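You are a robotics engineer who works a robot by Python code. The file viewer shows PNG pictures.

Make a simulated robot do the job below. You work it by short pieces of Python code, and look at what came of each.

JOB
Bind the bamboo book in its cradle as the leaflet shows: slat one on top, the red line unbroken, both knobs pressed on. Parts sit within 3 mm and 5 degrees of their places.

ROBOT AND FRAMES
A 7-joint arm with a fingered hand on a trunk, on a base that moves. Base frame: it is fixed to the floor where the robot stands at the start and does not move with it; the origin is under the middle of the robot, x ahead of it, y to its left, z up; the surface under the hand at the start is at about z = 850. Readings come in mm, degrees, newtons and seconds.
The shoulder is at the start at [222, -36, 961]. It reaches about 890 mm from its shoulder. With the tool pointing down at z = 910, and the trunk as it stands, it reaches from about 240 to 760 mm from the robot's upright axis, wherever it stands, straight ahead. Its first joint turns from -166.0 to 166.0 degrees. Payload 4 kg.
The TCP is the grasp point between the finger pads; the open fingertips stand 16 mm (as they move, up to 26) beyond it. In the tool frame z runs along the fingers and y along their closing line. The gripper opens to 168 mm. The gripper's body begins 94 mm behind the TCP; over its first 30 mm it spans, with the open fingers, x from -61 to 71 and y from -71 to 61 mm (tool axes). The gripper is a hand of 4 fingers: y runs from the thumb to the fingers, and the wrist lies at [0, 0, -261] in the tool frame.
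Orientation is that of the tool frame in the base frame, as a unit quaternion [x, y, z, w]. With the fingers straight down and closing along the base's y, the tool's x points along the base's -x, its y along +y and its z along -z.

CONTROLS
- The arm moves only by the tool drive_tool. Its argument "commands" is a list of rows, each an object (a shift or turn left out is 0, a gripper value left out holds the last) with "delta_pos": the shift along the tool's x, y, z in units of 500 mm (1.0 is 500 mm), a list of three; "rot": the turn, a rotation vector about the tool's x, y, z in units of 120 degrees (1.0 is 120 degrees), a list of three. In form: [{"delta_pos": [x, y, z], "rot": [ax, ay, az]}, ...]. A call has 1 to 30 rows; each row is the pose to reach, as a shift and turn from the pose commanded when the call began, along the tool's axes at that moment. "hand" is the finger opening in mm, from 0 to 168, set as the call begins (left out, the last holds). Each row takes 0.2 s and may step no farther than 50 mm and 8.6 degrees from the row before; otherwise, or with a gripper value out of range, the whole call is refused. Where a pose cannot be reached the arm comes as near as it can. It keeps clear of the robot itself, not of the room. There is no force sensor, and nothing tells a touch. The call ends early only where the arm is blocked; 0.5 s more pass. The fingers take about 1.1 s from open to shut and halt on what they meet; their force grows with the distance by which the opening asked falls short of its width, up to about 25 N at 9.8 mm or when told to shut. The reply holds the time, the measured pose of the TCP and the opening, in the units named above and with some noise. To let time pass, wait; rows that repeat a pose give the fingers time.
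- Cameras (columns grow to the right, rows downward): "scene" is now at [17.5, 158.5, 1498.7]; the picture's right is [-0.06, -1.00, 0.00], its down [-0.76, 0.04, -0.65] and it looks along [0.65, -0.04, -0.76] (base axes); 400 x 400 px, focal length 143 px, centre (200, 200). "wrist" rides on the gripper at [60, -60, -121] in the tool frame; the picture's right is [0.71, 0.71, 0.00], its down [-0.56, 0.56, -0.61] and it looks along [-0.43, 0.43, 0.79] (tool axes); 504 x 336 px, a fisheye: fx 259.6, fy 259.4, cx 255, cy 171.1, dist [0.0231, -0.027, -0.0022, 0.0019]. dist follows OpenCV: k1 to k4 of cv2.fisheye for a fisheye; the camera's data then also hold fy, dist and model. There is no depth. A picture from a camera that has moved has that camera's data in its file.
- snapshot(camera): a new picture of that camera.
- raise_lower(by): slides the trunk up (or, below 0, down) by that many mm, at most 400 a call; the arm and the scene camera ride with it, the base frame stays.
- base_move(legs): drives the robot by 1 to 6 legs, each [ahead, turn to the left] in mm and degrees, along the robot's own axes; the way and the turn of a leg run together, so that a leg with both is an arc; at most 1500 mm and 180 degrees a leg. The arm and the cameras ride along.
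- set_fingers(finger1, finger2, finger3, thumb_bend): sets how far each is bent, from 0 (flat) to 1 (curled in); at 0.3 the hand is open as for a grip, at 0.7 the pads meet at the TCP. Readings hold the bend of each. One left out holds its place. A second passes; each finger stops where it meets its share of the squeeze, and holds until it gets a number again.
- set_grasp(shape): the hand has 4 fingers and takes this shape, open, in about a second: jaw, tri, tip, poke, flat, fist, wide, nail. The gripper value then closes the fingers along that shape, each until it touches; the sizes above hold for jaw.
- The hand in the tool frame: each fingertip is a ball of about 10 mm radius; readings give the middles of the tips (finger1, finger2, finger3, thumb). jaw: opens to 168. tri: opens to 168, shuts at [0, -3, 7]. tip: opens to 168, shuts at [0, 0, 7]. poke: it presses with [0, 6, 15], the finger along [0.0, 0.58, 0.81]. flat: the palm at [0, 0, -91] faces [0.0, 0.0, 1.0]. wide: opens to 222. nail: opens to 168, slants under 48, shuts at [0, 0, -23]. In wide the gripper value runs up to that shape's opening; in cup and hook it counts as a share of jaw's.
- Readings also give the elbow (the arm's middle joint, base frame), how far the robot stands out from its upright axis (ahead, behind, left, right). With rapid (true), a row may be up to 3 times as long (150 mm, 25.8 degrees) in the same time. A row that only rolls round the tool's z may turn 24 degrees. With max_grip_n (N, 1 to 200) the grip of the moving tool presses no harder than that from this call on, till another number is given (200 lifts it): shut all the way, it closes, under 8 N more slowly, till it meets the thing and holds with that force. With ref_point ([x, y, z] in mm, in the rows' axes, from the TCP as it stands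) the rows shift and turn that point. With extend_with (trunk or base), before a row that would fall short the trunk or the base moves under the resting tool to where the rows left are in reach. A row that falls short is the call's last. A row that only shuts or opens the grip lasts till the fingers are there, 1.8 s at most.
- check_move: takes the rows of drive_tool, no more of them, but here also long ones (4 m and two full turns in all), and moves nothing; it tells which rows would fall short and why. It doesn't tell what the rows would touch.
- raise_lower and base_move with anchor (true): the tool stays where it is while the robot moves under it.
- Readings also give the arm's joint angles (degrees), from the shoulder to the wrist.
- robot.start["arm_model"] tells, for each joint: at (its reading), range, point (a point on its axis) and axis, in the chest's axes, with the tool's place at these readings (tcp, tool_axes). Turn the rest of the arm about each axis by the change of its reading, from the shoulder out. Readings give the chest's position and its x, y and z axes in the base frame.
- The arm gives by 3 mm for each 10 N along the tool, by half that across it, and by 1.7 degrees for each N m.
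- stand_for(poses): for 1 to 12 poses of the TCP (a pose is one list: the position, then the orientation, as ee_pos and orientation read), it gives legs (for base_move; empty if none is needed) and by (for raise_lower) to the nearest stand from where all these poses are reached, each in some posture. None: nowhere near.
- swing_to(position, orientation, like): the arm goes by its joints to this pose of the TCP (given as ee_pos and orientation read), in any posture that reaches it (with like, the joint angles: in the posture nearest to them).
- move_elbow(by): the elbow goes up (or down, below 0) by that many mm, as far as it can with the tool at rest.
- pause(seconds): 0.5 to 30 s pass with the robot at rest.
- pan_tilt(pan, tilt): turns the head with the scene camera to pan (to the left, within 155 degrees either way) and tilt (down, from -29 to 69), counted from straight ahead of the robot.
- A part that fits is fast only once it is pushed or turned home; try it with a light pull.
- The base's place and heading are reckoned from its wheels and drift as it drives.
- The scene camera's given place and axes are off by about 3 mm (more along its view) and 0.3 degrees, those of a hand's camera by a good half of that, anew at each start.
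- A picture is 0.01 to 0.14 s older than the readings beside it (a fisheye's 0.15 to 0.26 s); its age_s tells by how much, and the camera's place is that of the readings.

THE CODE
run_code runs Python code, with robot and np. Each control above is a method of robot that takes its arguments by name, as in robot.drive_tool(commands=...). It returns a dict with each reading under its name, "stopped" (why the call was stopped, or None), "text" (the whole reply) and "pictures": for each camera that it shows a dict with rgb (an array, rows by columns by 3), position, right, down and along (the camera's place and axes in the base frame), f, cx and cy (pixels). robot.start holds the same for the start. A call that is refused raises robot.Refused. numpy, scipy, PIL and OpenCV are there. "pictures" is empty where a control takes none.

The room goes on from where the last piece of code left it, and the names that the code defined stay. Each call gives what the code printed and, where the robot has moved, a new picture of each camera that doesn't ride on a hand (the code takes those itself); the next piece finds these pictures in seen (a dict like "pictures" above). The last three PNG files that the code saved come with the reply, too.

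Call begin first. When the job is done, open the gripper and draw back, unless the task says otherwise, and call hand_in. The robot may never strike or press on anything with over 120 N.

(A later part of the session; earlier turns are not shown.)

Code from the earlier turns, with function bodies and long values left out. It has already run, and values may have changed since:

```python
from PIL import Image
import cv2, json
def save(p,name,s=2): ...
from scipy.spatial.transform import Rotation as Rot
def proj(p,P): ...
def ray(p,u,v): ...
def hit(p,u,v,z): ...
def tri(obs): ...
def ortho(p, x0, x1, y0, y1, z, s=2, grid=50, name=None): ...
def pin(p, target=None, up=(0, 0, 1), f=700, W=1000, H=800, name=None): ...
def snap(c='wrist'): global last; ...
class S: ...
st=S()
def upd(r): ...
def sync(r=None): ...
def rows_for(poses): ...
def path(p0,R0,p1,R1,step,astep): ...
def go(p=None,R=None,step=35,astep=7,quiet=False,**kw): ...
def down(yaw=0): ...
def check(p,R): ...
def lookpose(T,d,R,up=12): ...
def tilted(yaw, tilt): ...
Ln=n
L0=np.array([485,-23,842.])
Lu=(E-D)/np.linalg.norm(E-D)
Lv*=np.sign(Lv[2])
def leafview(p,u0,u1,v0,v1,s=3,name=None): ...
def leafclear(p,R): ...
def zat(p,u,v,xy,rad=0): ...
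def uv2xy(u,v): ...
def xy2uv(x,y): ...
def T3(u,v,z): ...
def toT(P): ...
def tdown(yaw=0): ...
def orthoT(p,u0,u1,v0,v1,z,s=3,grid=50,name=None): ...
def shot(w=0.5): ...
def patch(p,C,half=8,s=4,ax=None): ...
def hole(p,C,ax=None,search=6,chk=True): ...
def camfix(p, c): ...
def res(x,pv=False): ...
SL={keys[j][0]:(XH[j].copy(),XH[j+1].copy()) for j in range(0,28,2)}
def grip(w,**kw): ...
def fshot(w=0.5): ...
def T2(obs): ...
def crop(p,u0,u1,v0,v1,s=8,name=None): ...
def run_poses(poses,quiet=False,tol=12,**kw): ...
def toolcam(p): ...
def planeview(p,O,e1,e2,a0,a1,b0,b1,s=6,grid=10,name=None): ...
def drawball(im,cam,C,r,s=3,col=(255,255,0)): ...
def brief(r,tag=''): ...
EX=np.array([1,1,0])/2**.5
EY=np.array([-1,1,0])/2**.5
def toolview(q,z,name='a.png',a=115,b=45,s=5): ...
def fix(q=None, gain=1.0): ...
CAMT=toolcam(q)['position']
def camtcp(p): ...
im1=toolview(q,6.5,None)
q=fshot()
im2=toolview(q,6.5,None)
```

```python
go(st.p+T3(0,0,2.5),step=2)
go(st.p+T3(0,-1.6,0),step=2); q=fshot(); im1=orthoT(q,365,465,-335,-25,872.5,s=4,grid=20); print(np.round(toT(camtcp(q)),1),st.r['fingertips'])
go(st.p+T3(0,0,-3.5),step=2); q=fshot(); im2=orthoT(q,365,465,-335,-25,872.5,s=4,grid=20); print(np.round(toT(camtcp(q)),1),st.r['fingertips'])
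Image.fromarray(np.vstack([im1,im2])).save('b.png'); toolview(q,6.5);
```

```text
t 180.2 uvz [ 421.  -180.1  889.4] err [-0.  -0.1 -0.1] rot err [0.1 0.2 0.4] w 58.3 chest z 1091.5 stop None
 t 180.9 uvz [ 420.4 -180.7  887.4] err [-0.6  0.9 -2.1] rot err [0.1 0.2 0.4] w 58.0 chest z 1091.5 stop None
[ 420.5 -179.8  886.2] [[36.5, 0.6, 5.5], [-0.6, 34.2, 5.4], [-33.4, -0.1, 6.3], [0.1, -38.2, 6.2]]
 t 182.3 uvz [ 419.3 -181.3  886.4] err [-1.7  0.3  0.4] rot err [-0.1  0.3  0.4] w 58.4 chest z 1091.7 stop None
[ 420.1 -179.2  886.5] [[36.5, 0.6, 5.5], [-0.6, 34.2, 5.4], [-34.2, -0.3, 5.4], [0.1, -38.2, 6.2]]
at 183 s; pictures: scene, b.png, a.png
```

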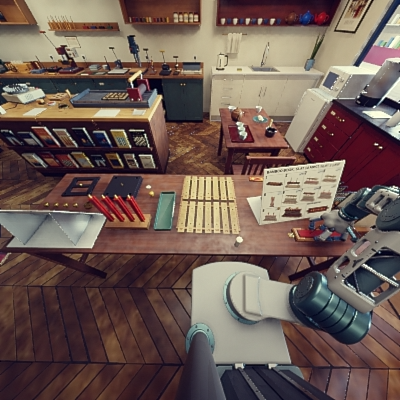

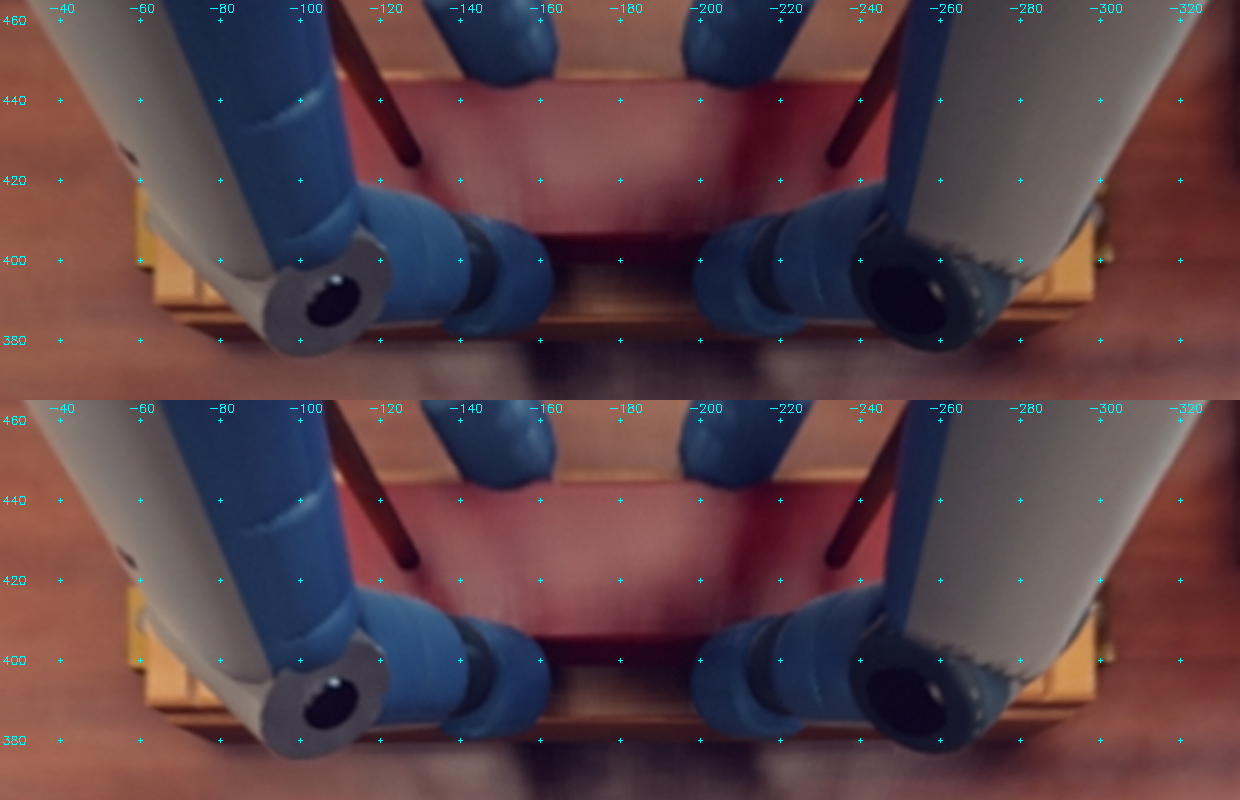

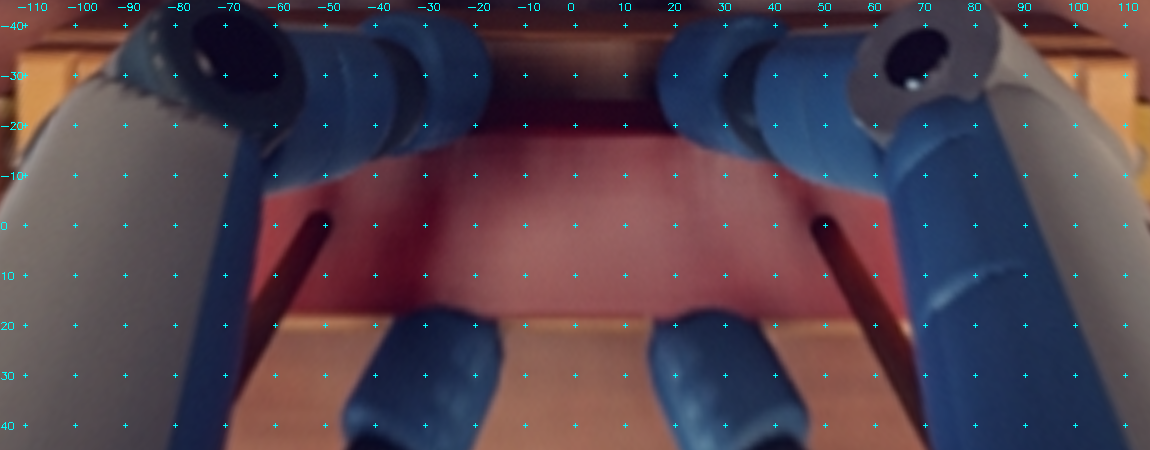

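```python
r=grip(80); go(st.p+T3(0,0,110),step=20)
r=robot.set_grasp(shape='wide'); upd(r)
P=[fshot()]; fix(P[0])
go(T3(420,-140,1000),tdown(-135)); P.append(fshot())
go(T3(405,-181,1000),tdown(-225)); P.append(fshot())
ims=[orthoT(c,375,465,-315,-45,878,s=4,grid=20) for c in P]
Image.fromarray(np.vstack(ims)).save('a.png'); save(P[0],'w.png')
```

```text
t 185.8 uvz [ 421.9 -179.9  996.3] err [0.9 1.7 0.3] rot err [-0.1  0.2  0. ] w 79.9 chest z 1091.6 stop None
 t 190.3 uvz [ 418.2 -141.6  999.1] err [-1.8 -1.6 -0.9] rot err [ 0.1  0.4 -0.2] w 221.5 chest z 1090.2 stop None
 t 193.8 uvz [ 404.2 -182.5  998.8] err [-0.8 -1.5 -1.2] rot err [ 0.1  0.4 -0.3] w 221.5 chest z 1090.1 stop None
at 194 s; pictures: scene, a.png, w.png
```

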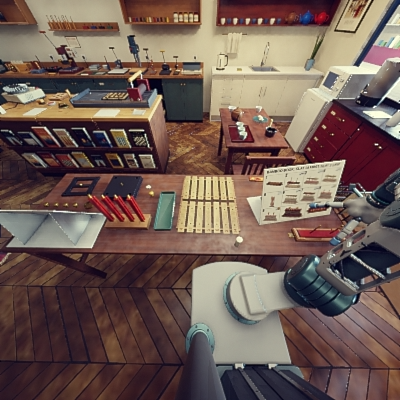

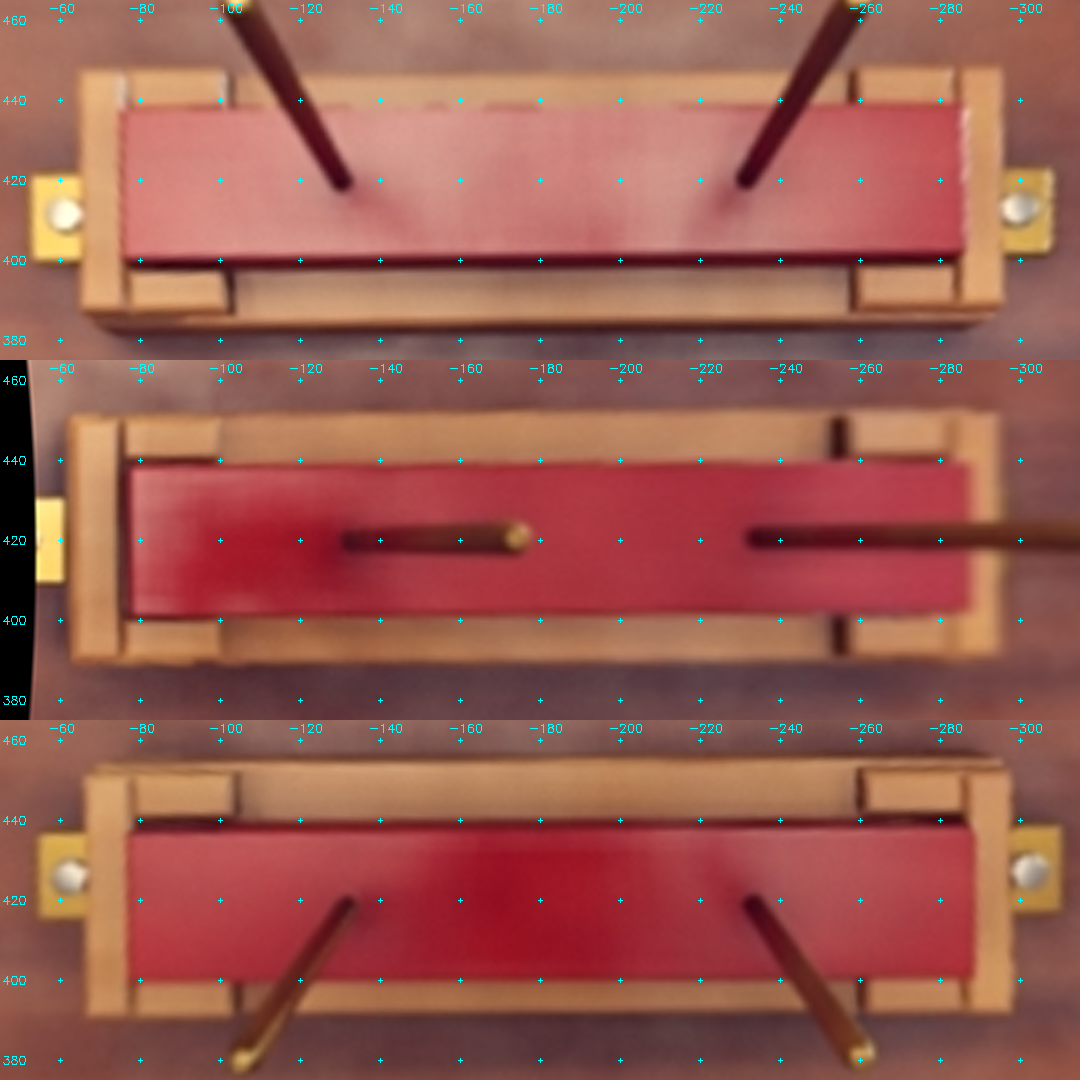

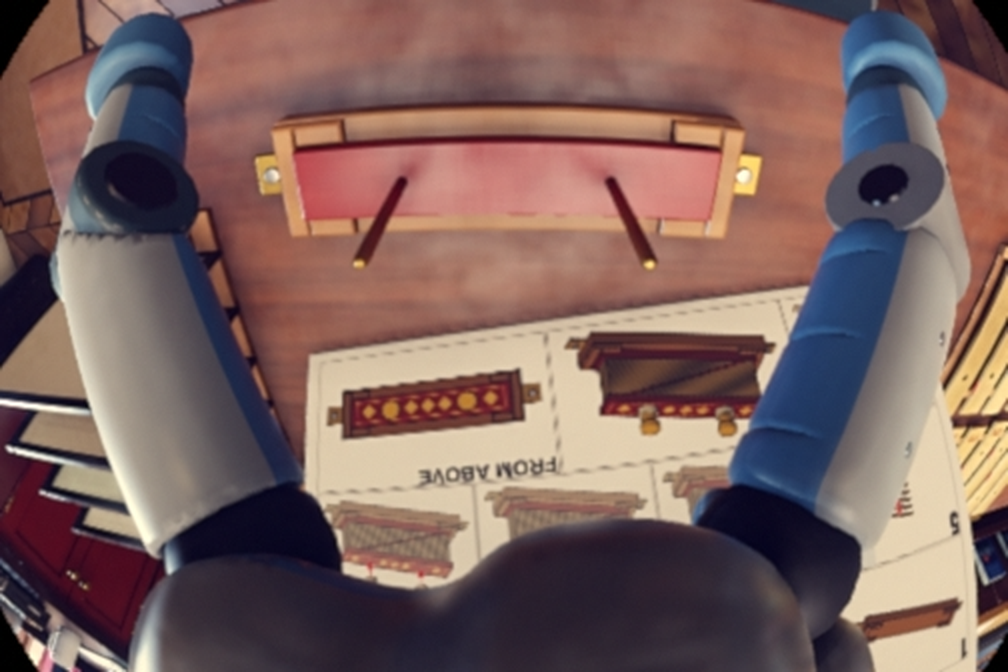

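```python
fix(P[-1])
go(T3(420,-181.5,975),tdown(-225+0.35)); RB=fshot(); fix(RB,0.5)
go(T3(420,-181.5,975),tdown(-135+0.35)); RS=fshot(); fix(RS,0.5)
go(T3(420,-181.5,975),tdown(-45+0.35)); REF=fshot(); 
def avgshot(n=4):
    q=fshot(); q['rgbf']=np.mean([q['rgb']]+[snap()['rgb'] for _ in range(n-1)],0); q['rgb']=np.round(q['rgbf']).astype(np.uint8); return q
REF=avgshot(6)
save(REF,'w.png')
ims=[np.hstack([orthoT(c,405,435,v-15,v+15,960,s=14,grid=5) for v in (-131,-232)]) for c in (REF,RB,RS)]
Image.fromarray(np.vstack(ims)).save('a.png')
```

```text
t 194.9 uvz [ 418.7 -181.3  973.9] err [-1.3  0.2 -1.1] rot err [0.2 0.3 0.1] w 221.5 chest z 1090.2 stop None
 t 198.3 uvz [ 419.8 -178.9  975.8] err [-0.2  2.6  0.8] rot err [ 0.  -0.1  0.2] w 221.5 chest z 1091.2 stop None
 t 201.7 uvz [ 419.5 -183.1  974.8] err [-0.5 -1.6 -0.2] rot err [-0.  -0.   0.2] w 221.5 chest z 1091.7 stop None
at 203 s; pictures: scene, w.png, a.png
```

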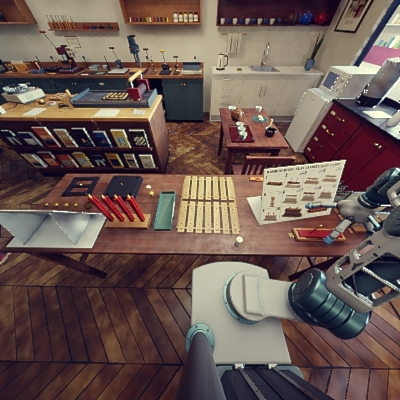

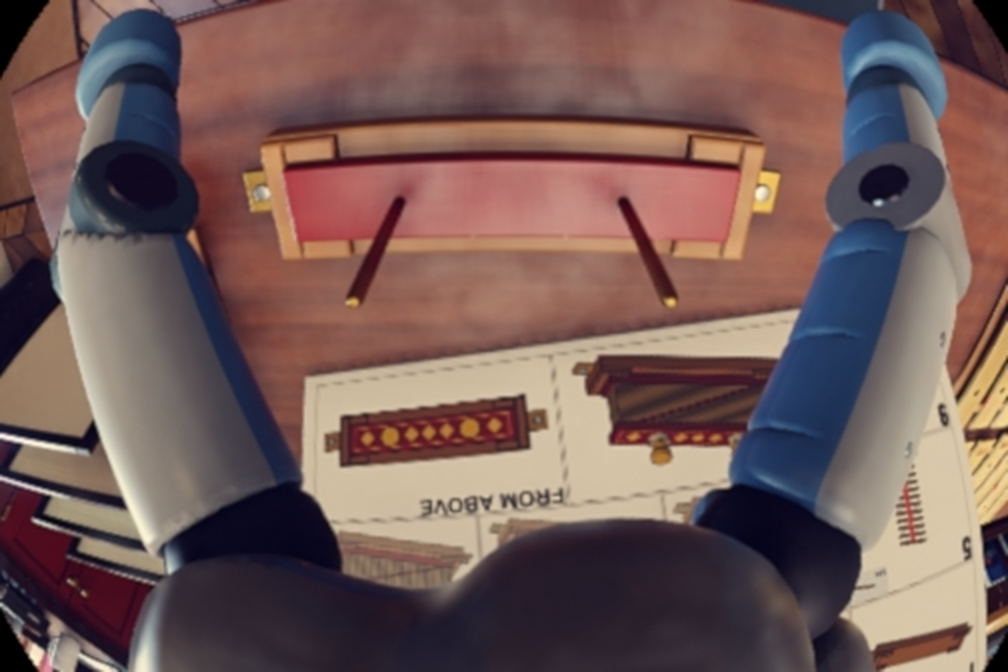

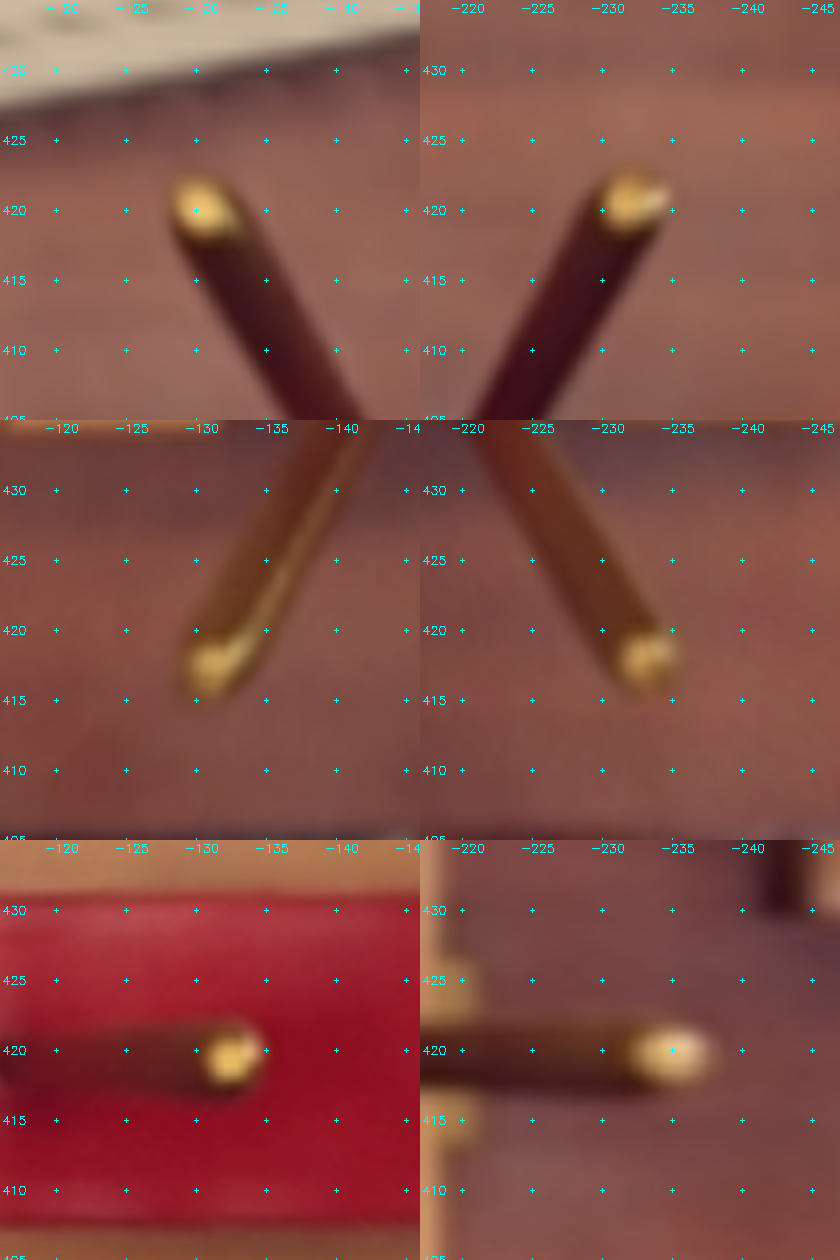

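```python
from scipy.ndimage import map_coordinates, gaussian_filter, gaussian_filter1d
def samp(p,P,img=None):
    uv=proj(p,P); img=p.get('rgbf',p['rgb']).astype(float) if img is None else img
    if img.ndim==2: return map_coordinates(img,[uv[...,1],uv[...,0]],order=3,mode='nearest')
    return np.stack([map_coordinates(img[...,c],[uv[...,1],uv[...,0]],order=3,mode='nearest') for c in range(3)],-1)
def postfit(p,P0,zs):
    d=P0[:2]-p['position'][:2]; d/=np.linalg.norm(d); t=np.array([-d[1],d[0],0]); s=np.arange(-6,6.01,0.05); out=[]
    for z in zs:
        prof=np.mean([samp(p,np.array([P0[0],P0[1],z+dz])+s[:,None]*t)[:,0] for dz in (-3,-1.5,0,1.5,3)],0)
        g=np.gradient(gaussian_filter1d(prof,3)); a=s[np.argmin(np.where(s<0,g,0))]; b=s[np.argmax(np.where(s>0,g,0))]
        out.append((z,round((a+b)/2,2),round(b-a,2)))
    return out
def blobtip(p,C):
    im,P,a,b=patch(p,C,half=4,s=8); g=im[...,1]; w=np.clip(g-(g.max()+np.median(g))/2,0,None); w=np.minimum(w,w.max()*0.4)
    return (P*w[...,None]).sum((0,1))/w.sum()
tl=blobtip(REF,T3(420.2,-130.2,960)); tr=blobtip(REF,T3(420.5,-232.1,960))
k=100/np.linalg.norm(tl-tr); c=REF['position']; TIPS=[c+(tl-c)*k,c+(tr-c)*k]
for t in TIPS: print(np.round(toT(t),2),postfit(REF,t,[886,896,925,935,945,953]))
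print(toT(c),toT(camtcp(REF)))
```

```text
[ 418.44 -131.45  962.7 ] [(886, np.float64(0.1), np.float64(5.3)), (896, np.float64(0.15), np.float64(5.3)), (925, np.float64(0.1), np.float64(5.4)), (935, np.float64(0.07), np.float64(5.65)), (945, np.float64(0.1), np.float64(5.7)), (953, np.float64(0.02), np.float64(5.75))]
[ 418.87 -231.45  962.7 ] [(886, np.float64(0.37), np.float64(5.45)), (896, np.float64(0.42), np.float64(5.45)), (925, np.float64(0.45), np.float64(5.4)), (935, np.float64(0.37), np.float64(5.55)), (945, np.float64(0.45), np.float64(5.6)), (953, np.float64(0.45), np.float64(5.5))]
[ 332.24258527 -182.45498108 1095.20281146] [ 418.98611075 -181.62048338  974.73766906]
at 203 s; pictures: none, as the robot has not moved
```

```python
TIPS=[T3(418.76,-131.15,962.2),T3(419.19,-231.15,962.2)]
r=robot.set_grasp(shape='jaw'); upd(r); grip(52); REF2=avgshot(6); save(REF2,'w.png')
def rays_all(p):
    U,Vv=np.meshgrid(np.arange(504),np.arange(336)); a=(U-p['cx'])/p['f']; b=(Vv-p['cy'])/p['fy']; td=np.hypot(a,b); k=p['dist']; th=td.copy()
    for _ in range(10): th=th-(th*(1+k[0]*th**2+k[1]*th**4+k[2]*th**6+k[3]*th**8)-td)/(1+3*k[0]*th**2+5*k[1]*th**4+7*k[2]*th**6+9*k[3]*th**8)
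    s=np.sin(th)/np.maximum(td,1e-9)
    return (a*s)[...,None]*p['right']+(b*s)[...,None]*p['down']+np.cos(th)[...,None]*p['along']
OFF=np.zeros(3)
def toTa(P): return np.stack([*xy2uv(P[...,0],P[...,1]),P[...,2]],-1)
def scene_pts(p):
    d=rays_all(p); c=p['position']
    def at(z): return c+d*((z-c[2])/np.minimum(d[...,2],-1e-3))[...,None]
    X=at(849.); t=toTa(X); ok=(t[...,0]>318)&(t[...,0]<600)&(t[...,1]>-350)&(t[...,1]<190)
    Xc=at(868.); tc_=toTa(Xc); inC=(tc_[...,0]>385)&(tc_[...,0]<453)&(tc_[...,1]>-301)&(tc_[...,1]<-61)
    X[inC]=Xc[inC]; ok&=~((tc_[...,0]>396)&(tc_[...,0]<470)&(tc_[...,1]>-292)&(tc_[...,1]<-70))
    s=((L0-c)@Ln)/(d@Ln); Xl=c+d*s[...,None]; lu=(Xl-L0)@Lu; lv=(Xl-L0)@Lv
    inL=(s>0)&(lu>0)&(lu<435)&(Xl[...,2]>849)&(lv<300); X[inL]=Xl[inL]; ok|=inL
    return X,ok
def polymask(polys):
    m=np.zeros((336,504),np.uint8)
    for pl in polys: cv2.fillPoly(m,[np.round(np.array(pl)/2).astype(np.int32)],1)
    return m>0
M_HELD=polymask([[(200,168),(462,168),(464,250),(480,355),(478,420),(410,560),(400,672),(130,672),(150,540),(155,400),(180,240)],
 [(558,168),(810,168),(858,260),(872,520),(890,672),(610,672),(610,520),(543,390),(545,355),(556,250)],[(150,228),(870,228),(870,368),(150,368)],[(130,560),(480,560),(520,512),(870,512),(890,672),(130,672)]])
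M_WIDE=polymask([[(70,5),(190,5),(205,230),(310,480),(350,560),(130,672),(130,540),(45,270)],[(835,5),(955,5),(975,280),(890,560),(890,672),(690,520),(722,470),(815,200)],[(130,560),(480,560),(520,512),(870,512),(890,672),(130,672)]])
def feat(p,s1,s2):
    g=np.log(p.get('rgbf',p['rgb']).astype(float).mean(-1)+12); return gaussian_filter(g,s1)-gaussian_filter(g,s2)
def movecam(p,x):
    q=dict(p); Rr=Rot.from_rotvec(np.radians(x[3:6])); q['position']=p['position']+x[:3]
    for k in ('right','down','along'): q[k]=Rr.apply(p[k])
    if 'R' in p: q['R']=Rr*p['R']
    return q
def locate(q,ref,mask,pts=None,x0=None,verbose=False,prior=(3,3,3,.25,.25,.25)):
    X,ok=scene_pts(ref) if pts is None else pts
    m=ok&~cv2.dilate(mask.astype(np.uint8),np.ones((7,7),np.uint8)).astype(bool); m[:5]=m[-5:]=False; m[:,:5]=m[:,-5:]=False
    yy,xx=np.mgrid[:336,:504]; m&=np.hypot(xx-252,yy-168)<270
    x=np.zeros(6) if x0 is None else np.array(x0,float)
    for s1_,s2_,its in((2.0,5,6),(0.8,2.2,8)):
        Fr=feat(ref,s1_,s2_); Fq=feat(q,s1_,s2_); gy,gx=np.gradient(Fq); gm=np.hypot(*np.gradient(Fr))
        sel=m&(gm>np.percentile(gm[m],50)); Xs=X[sel]; fr=Fr[sel]
        mq=cv2.dilate(mask.astype(np.uint8),np.ones((5,5),np.uint8))
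        for it in range(its):
            c=movecam(q,x); uv=proj(c,Xs); co=[uv[:,1],uv[:,0]]
            good=map_coordinates(mq,co,order=0,cval=1)==0
            f=map_coordinates(Fq,co,order=1); g=np.stack([map_coordinates(gx,co,order=1),map_coordinates(gy,co,order=1)],-1)
            J=np.stack([((proj(movecam(q,x+np.eye(6)[i]*1e-2),Xs)-uv)*g).sum(-1)/1e-2 for i in range(6)],-1)
            gain=(f[good]@fr[good])/(fr[good]@fr[good]); gain=np.clip(gain,0.7,1.4); e=f-gain*fr; sg=1.5*np.median(np.abs(e[good]))+1e-4
            w=good/(1+(e/(2.5*sg))**2)/sg**2/15
            Pr=np.diag(1/np.array(prior)**2); H=(J*w[:,None]).T@J+Pr
            x=x-np.linalg.solve(H,(J*w[:,None]).T@e+Pr@x)
    cc=np.corrcoef(f[good],fr[good])[0,1]; c=movecam(q,x); c['cc']=cc; c['x']=x
    if verbose: print('  corr',np.round(x,2),'cc',round(cc,3),'n',good.sum(),'sd',np.round(np.sqrt(np.diag(np.linalg.inv(H))),2))
    return c
REF2=locate(REF2,REF,M_HELD|M_WIDE,verbose=True); PTS2=scene_pts(REF2)
def tips_tool(c):
    t=[c['R'].inv().apply(T-c['position'])+CAMT for T in TIPS]; return np.array([[a@EX,a@EY,a[2]] for a in t])
print(np.round(tips_tool(REF2),2).tolist())
prev=camtcp(REF2)
for d in [(0,0,4),(1,0,0),(0,1,0),(-1,0,0),(0,-1,0),(-.5,0,0),(0,-.5,0),(0,0,-3),(0,0,-3),(0,0,-3),(0,0,9)]:
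    go(st.p+T3(*d),step=3,quiet=True); q=fshot(); c=locate(q,REF2,M_HELD,PTS2)
    print(d,'moved',np.round(toT(camtcp(c)-prev),2),'rot',np.round(np.degrees((c['R']*REF2['R'].inv()).as_rotvec()),2),'cc',round(c['cc'],3),'chest',st.r['chest position'][2]); prev=camtcp(c)
```

```text
corr [-0.    0.06 -0.05 -0.01 -0.02 -0.01] cc 0.994 n 14763 sd [0.02 0.02 0.03 0.   0.01 0.  ]
[[50.45, 0.14, 12.54], [-49.56, 0.04, 12.49]]
(0, 0, 4) moved [-0.47  0.86  3.53] rot [-0.06 -0.14 -0.03] cc 0.964 chest 1091.7
(1, 0, 0) moved [ 1.1  -0.32 -0.22] rot [-0.04 -0.01 -0.  ] cc 0.964 chest 1091.7
(0, 1, 0) moved [ 0.28  0.35 -0.06] rot [-0.02 -0.05 -0.02] cc 0.961 chest 1091.7
(-1, 0, 0) moved [-0.66  1.67 -0.1 ] rot [ 0.03  0.02 -0.06] cc 0.964 chest 1091.7
(0, -1, 0) moved [ 0.38 -1.1  -0.13] rot [ 0.07 -0.04 -0.02] cc 0.969 chest 1091.7
(-0.5, 0, 0) moved [-1.09 -0.09 -0.  ] rot [-0.06 -0.1   0.  ] cc 0.966 chest 1091.7
(0, -0.5, 0) moved [ 0.03  0.   -0.01] rot [-0.06 -0.09  0.01] cc 0.968 chest 1091.7
(0, 0, -3) moved [ 0.13 -0.34 -2.45] rot [-0.03 -0.   -0.03] cc 0.981 chest 1091.7
(0, 0, -3) moved [-0.1  -0.32 -2.57] rot [ 0.07  0.02 -0.13] cc 0.974 chest 1091.7
(0, 0, -3) moved [ 0.19 -0.04 -3.11] rot [-0.03  0.06  0.02] cc 0.959 chest 1091.7
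(0, 0, 9) moved [-0.2  -0.25  8.41] rot [-0.04 -0.17 -0.04] cc 0.963 chest 1091.7
at 218 s; pictures: scene, w.png
```

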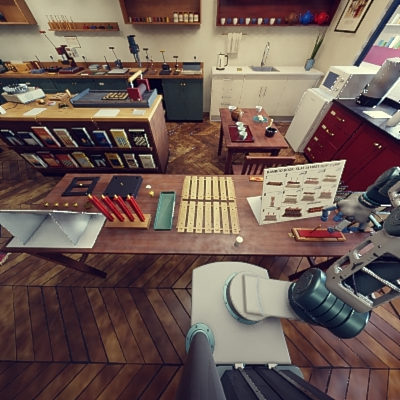

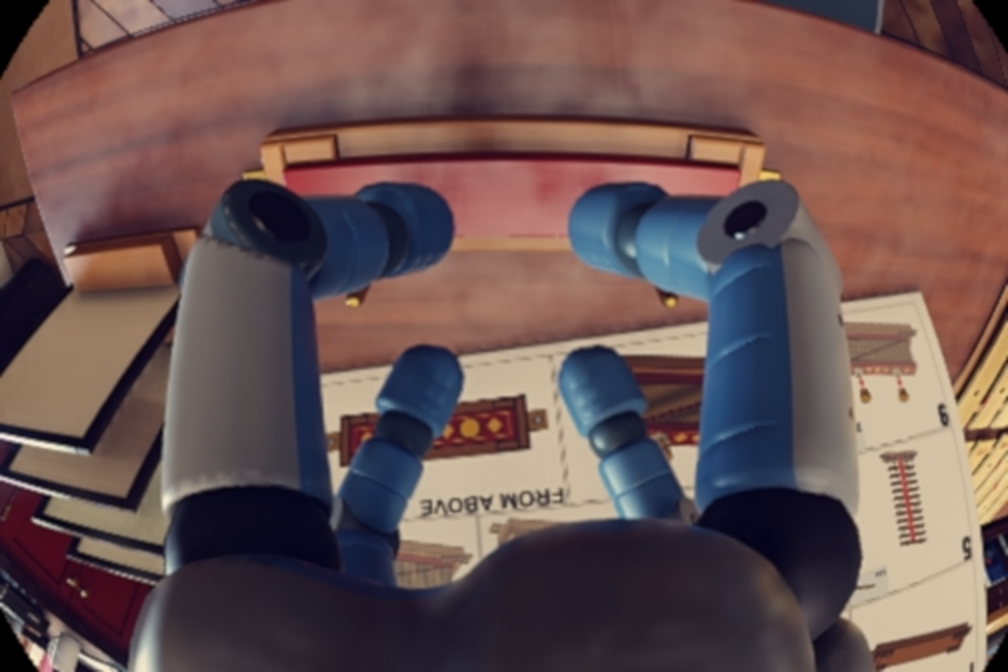

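```python
go(T3(420,-181,1010),step=20,quiet=True)
r=robot.set_grasp(shape='wide'); upd(r)
go(T3(410,100,1020),quiet=True); go(T3(440,300,1020),tdown(0),quiet=True); go(T3(517,300,1000),tdown(44))
q=fshot(); fix(q)
go(T3(517,280,900),step=20); k1=avgshot(3); save(k1,'w.png'); print(st.r['joint angles'],st.r['elbow'])
orthoT(k1,400,650,190,340,863,s=4,grid=20,name='a.png'); save(snap('scene'),'s.png',3)
```

```text
t 225.9 uvz [517.2 298.8 997.6] err [ 0.2 -1.2 -2.4] rot err [-0.1  0.2  0.2] w 221.2 chest z 1091.0 stop None
 t 227.7 uvz [517.6 280.5 899.7] err [ 0.6  0.5 -0.3] rot err [-0.   0.1 -0.1] w 221.2 chest z 1088.5 stop None
[61.6, -91.6, 15.3, 118.1, 0.1, 46.7, -102.9] [348.9, 72.0, 1333.9]
at 228 s; pictures: scene, w.png, a.png, s.png
```

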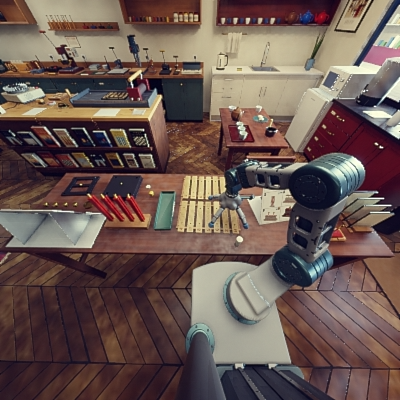

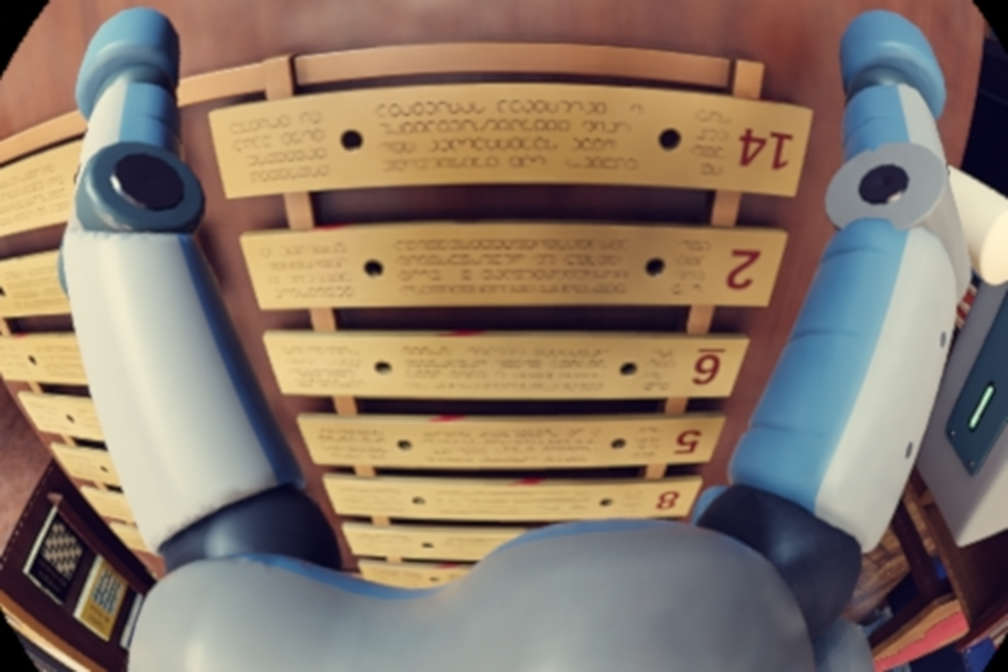

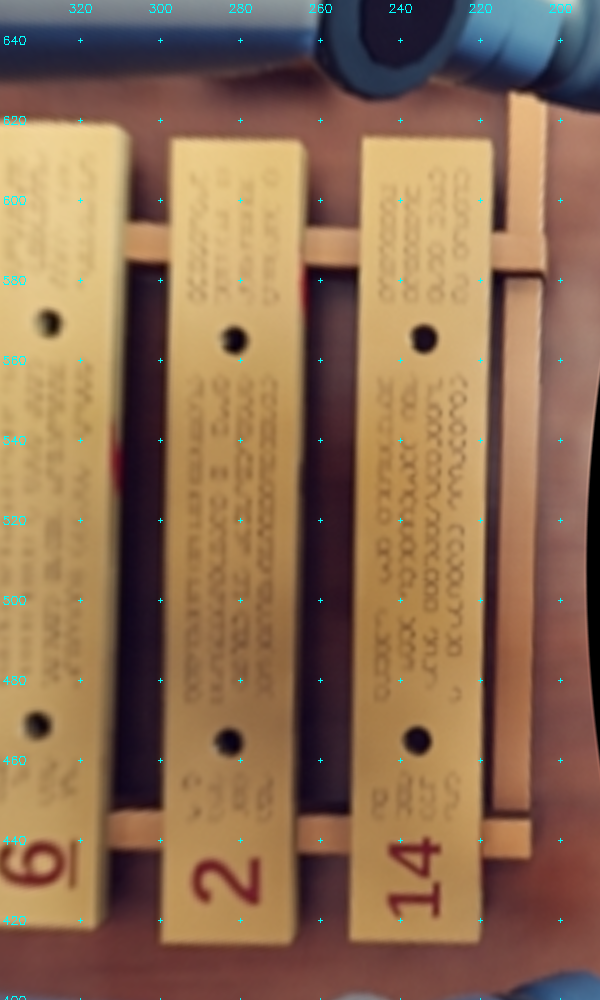

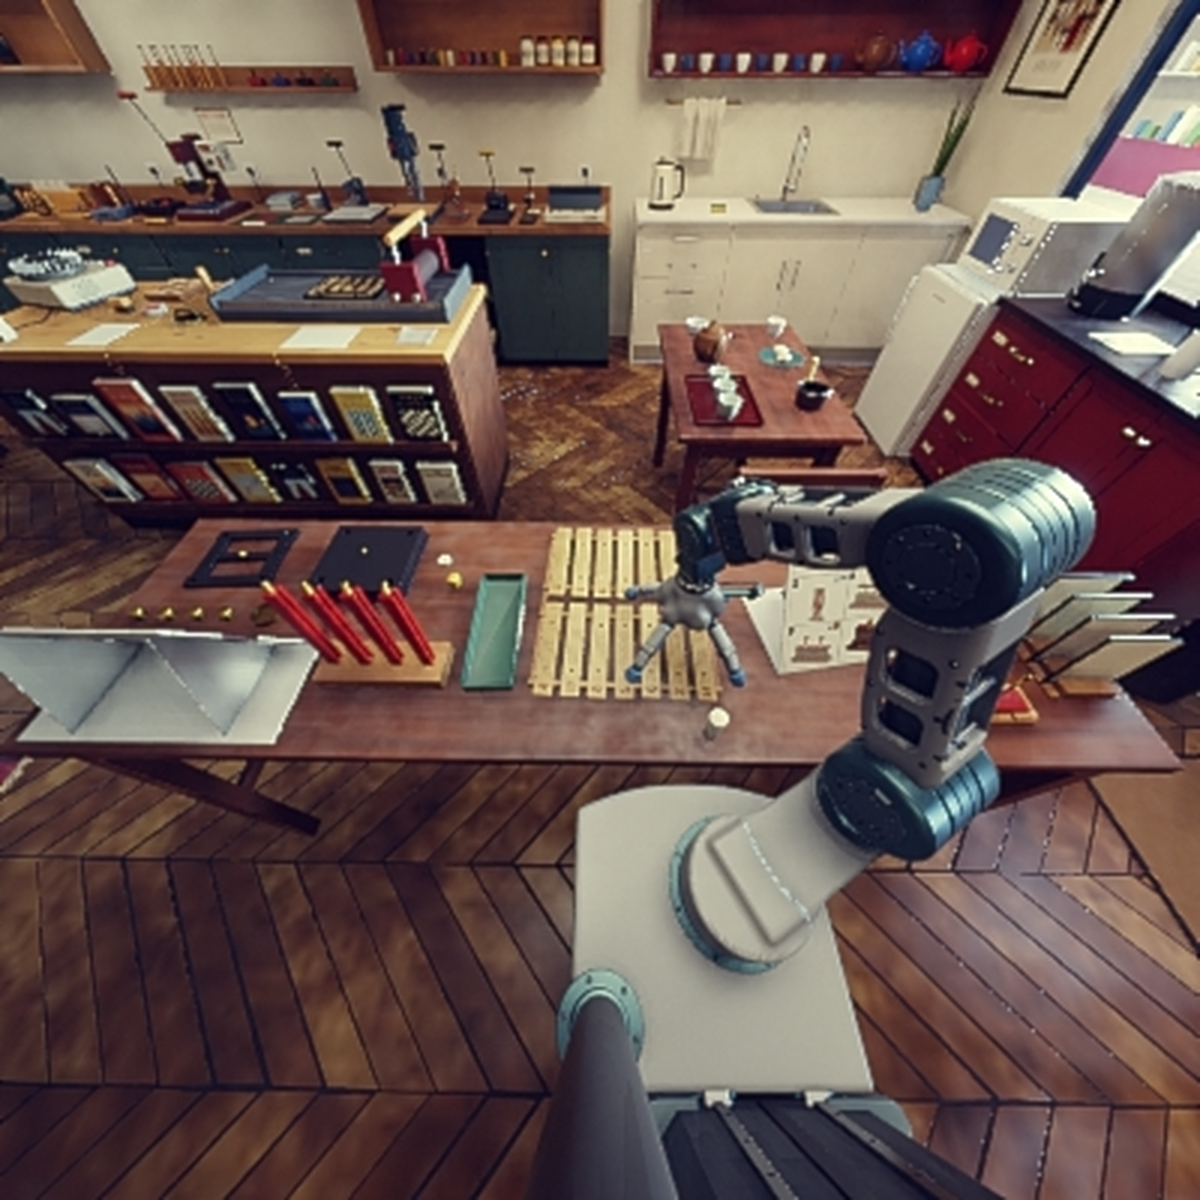

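```python
ZS=863.0
def see(q,k,search=6,upd_=True):
    hs=[hole(q,X,search=search) for X in SL[k]]
    if any(h is None for h in hs): return None
    P=[hit(q,h[0],h[1],ZS) for h in hs]; s=100/np.linalg.norm(P[0]-P[1]); c=q['position']
    P=[c+(X-c)*s for X in P]
    if upd_: SL[k]=tuple(np.array([X[0],X[1],ZS]) for X in P)
    return P
def pose_of(P):
    a,b=toT(P[0]),toT(P[1]); return (a+b)/2,np.degrees(np.arctan2(b[1]-a[1],b[0]-a[0]))
def show(q,ks,search=6):
    for k in ks:
        P=see(q,k,search)
        if P is None: print(k,'not seen')
        else: c,y=pose_of(P); print(k,np.round(c,1),round(y,2))
def rebase(q,P):
    # set my commanded-pose estimate so that it is consistent with this picture (slat tops at ZS)
    st.p=camtcp(q)+[0,0,ZS-P[0][2]]
show(k1,[14,2,6,5])
go(T3(517,270,930),step=20,quiet=True)
r=robot.set_grasp(shape='jaw'); upd(r); r=grip(10); print(r['fingertips'])
q=fshot(); save(q,'w.png'); show(q,[14,2,6,5])
```

```text
14 [515.2 234.7 863.6] -0.97
2 [514.8 281.6 863.5] -0.77
6 [519.1 328.2 863.9] -1.75
5 [517.6 375.2 863.9] -0.88
[[10.9, 0.3, 5.3], [0.3, 12.4, 4.2], [-11.0, 0.8, 4.3], [-0.3, -10.6, 4.8]]
14 [515.5 234.3 861.6] -0.96
2 not seen
6 not seen
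5 not seen
at 234 s; pictures: scene, w.png
```

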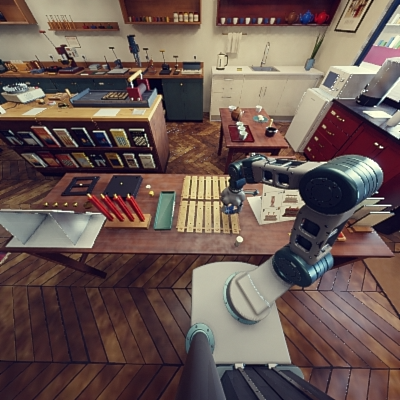

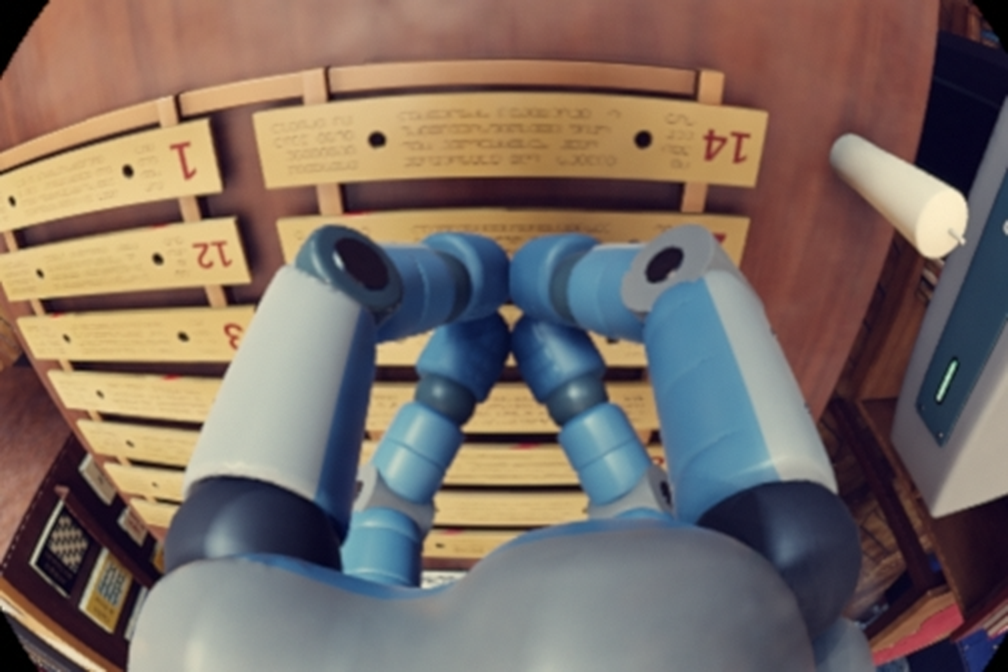

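```python
P=see(q,14); rebase(q,P); c,y=pose_of(P)
r=grip(16); print(r['fingertips'])
go(T3(c[0],c[1],890),step=15)
go(T3(c[0],c[1],876.5),step=4); q1=fshot(); print(st.r['fingertips'],np.round(toT(camtcp(q1)),1))
go(T3(c[0],c[1]-12,876.5),step=3); q2=fshot(); print(st.r['fingertips'],np.round(toT(camtcp(q2)),1))
go(st.p+[0,0,20],step=10); go(T3(c[0],c[1]+35,930),step=20); q=fshot(); show(q,[14],search=14)
Image.fromarray(np.vstack([np.hstack([q1['rgb'],q2['rgb']]),np.hstack([q['rgb'],q['rgb']*0])])).save('a.png')
```

```text
[[16.8, 0.1, 7.0], [0.1, 16.8, 7.1], [-16.2, -0.1, 7.6], [0.0, -16.6, 6.3]]
 t 235.6 uvz [515.6 234.9 889.5] err [ 0.1  0.6 -0.5] rot err [-0.   0.1 -0. ] w 14.9 chest z 1088.6 stop None
 t 236.7 uvz [515.8 235.6 880.5] err [0.3 1.4 4. ] rot err [-0.  -0.   0.1] w 16.3 chest z 1088.3 stop None
[[17.2, 0.3, 6.1], [0.0, 16.7, 5.8], [-17.1, -0.3, 5.3], [-0.2, -17.2, 6.1]] [515.1 234.6 881.2]
 t 238.7 uvz [517.1 224.2 881.2] err [1.6 1.9 4.7] rot err [ 0.4 -0.   0.2] w 15.2 chest z 1088.1 stop None
[[17.5, 0.2, 7.1], [0.0, 16.7, 5.8], [-17.1, -0.3, 5.3], [0.2, -18.5, 5.4]] [514.8 223.3 881. ]
 t 240.3 uvz [516.6 222.9 895.1] err [ 1.2  0.7 -1.4] rot err [-0.1  0.2 -0. ] w 15.7 chest z 1087.8 stop None
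 t 241.4 uvz [516.7 270.  928.4] err [ 1.2  0.8 -1.6] rot err [-0.1  0.2 -0. ] w 15.6 chest z 1087.9 stop None
14 [516.3 233.7 864. ] -0.98
at 242 s; pictures: scene, a.png
```

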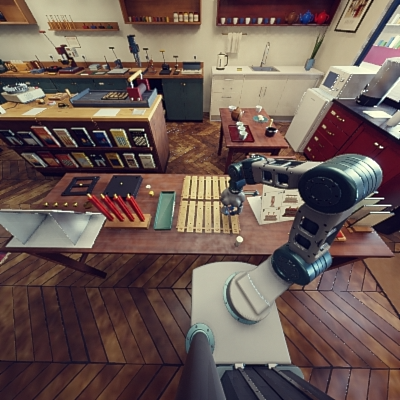

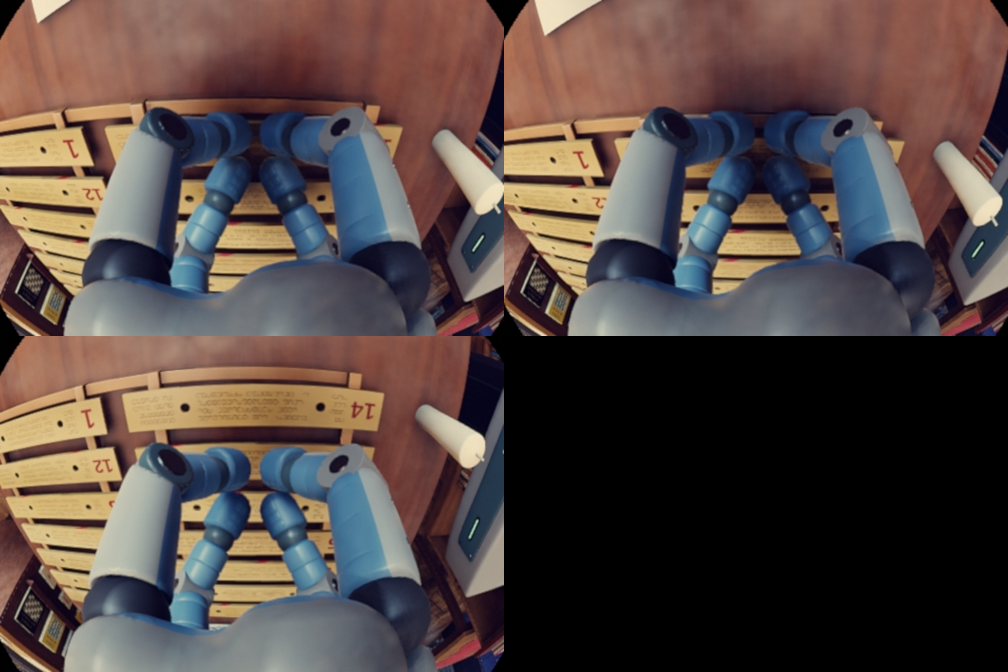

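```python
r=grip(80); print(r['fingertips'])
q=fshot(); P=see(q,14); rebase(q,P); c,y=pose_of(P); show(q,[14,2])
go(T3(c[0],c[1]+23.4-35,895),step=15); q=fshot(); P=see(q,14); show(q,[14,2]); 
if P is not None: rebase(q,P); c,y=pose_of(P)
go(T3(c[0],c[1]+23.4-35,879),step=4); q1=fshot(); print(st.r['fingertips'],np.round(toT(camtcp(q1)),1)); im1=toolview(q1,16,None,b=55)
go(st.p+T3(0,-6,0),step=2); q2=fshot(); print(st.r['fingertips'],np.round(toT(camtcp(q2)),1)); im2=toolview(q2,16,None,b=55)
show(q2,[14,2],search=9)
Image.fromarray(np.vstack([im1,im2])).save('a.png')
```

```text
[[48.6, -0.3, 6.7], [0.2, 50.1, 6.7], [-48.6, -0.4, 7.6], [0.3, -48.6, 7.5]]
Traceback (most recent call last):
  File "code46", line 3, in <module>
    q=fshot(); P=see(q,14); rebase(q,P); c,y=pose_of(P); show(q,[14,2])
                            ~~~~~~^^^^^
  File "code44", line 20, in rebase
    st.p=camtcp(q)+[0,0,ZS-P[0][2]]
                           ~^^^
TypeError: 'NoneType' object is not subscriptable
at 243 s; pictures: scene
```

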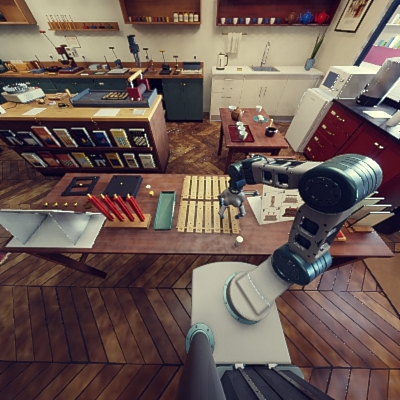

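```python
c,y=pose_of(SL[14])
go(T3(c[0],c[1]+23.4-35,893),step=15); q=fshot(); save(q,'w.png'); show(q,[14,2]); print(np.round(toT(camtcp(q)),1))
```

```text
t 244.6 uvz [517.6 220.6 891.3] err [ 1.3 -1.5 -1.7] rot err [ 0.1  0.3 -0. ] w 79.3 chest z 1087.9 stop None
14 [515.4 233.7 863.5] -1.14
2 not seen
[516.2 221.2 891.2]
at 245 s; pictures: scene, w.png
```

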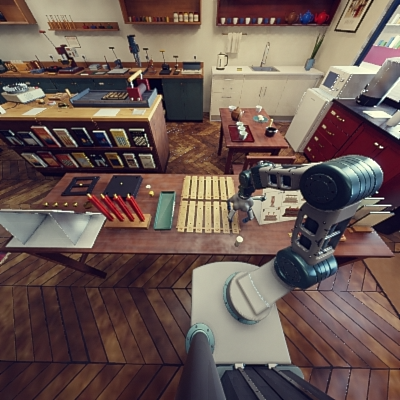

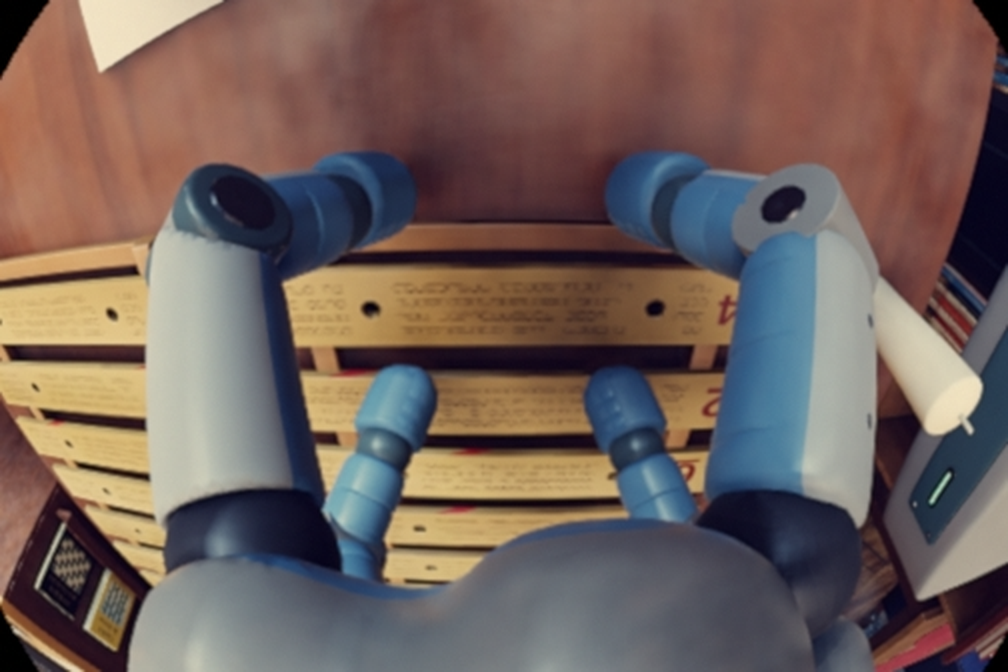

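```python
P=see(q,14); rebase(q,P); c,y=pose_of(P)
go(T3(c[0],c[1]+23.7-35,879),step=4); q1=fshot(); print(st.r['fingertips'],np.round(toT(camtcp(q1)),1)); im1=toolview(q1,16,None,b=55); show(q1,[14])
go(st.p+T3(0,-6,0),step=2); q2=fshot(); print(st.r['fingertips'],np.round(toT(camtcp(q2)),1)); im2=toolview(q2,16,None,b=55)
show(q2,[14],search=9)
Image.fromarray(np.vstack([im1,im2])).save('a.png')
```

```text
t 246.1 uvz [516.3 221.2 879.9] err [ 0.9 -1.2  0.9] rot err [-0.1  0.2 -0. ] w 79.3 chest z 1088.5 stop None
[[48.6, -0.3, 6.7], [0.2, 50.1, 6.7], [-48.6, -0.4, 7.6], [0.3, -48.6, 7.5]] [515.6 221.7 880.3]
14 not seen
 t 247.5 uvz [515.8 216.4 880.1] err [ 0.4 -0.   1.1] rot err [ 0.1  0.3 -0. ] w 79.5 chest z 1088.5 stop None
[[48.6, -0.3, 6.7], [0.2, 50.1, 6.7], [-49.9, -0.1, 7.9], [0.3, -48.6, 7.5]] [515.1 217.4 880.9]
14 not seen
at 248 s; pictures: scene, a.png
```

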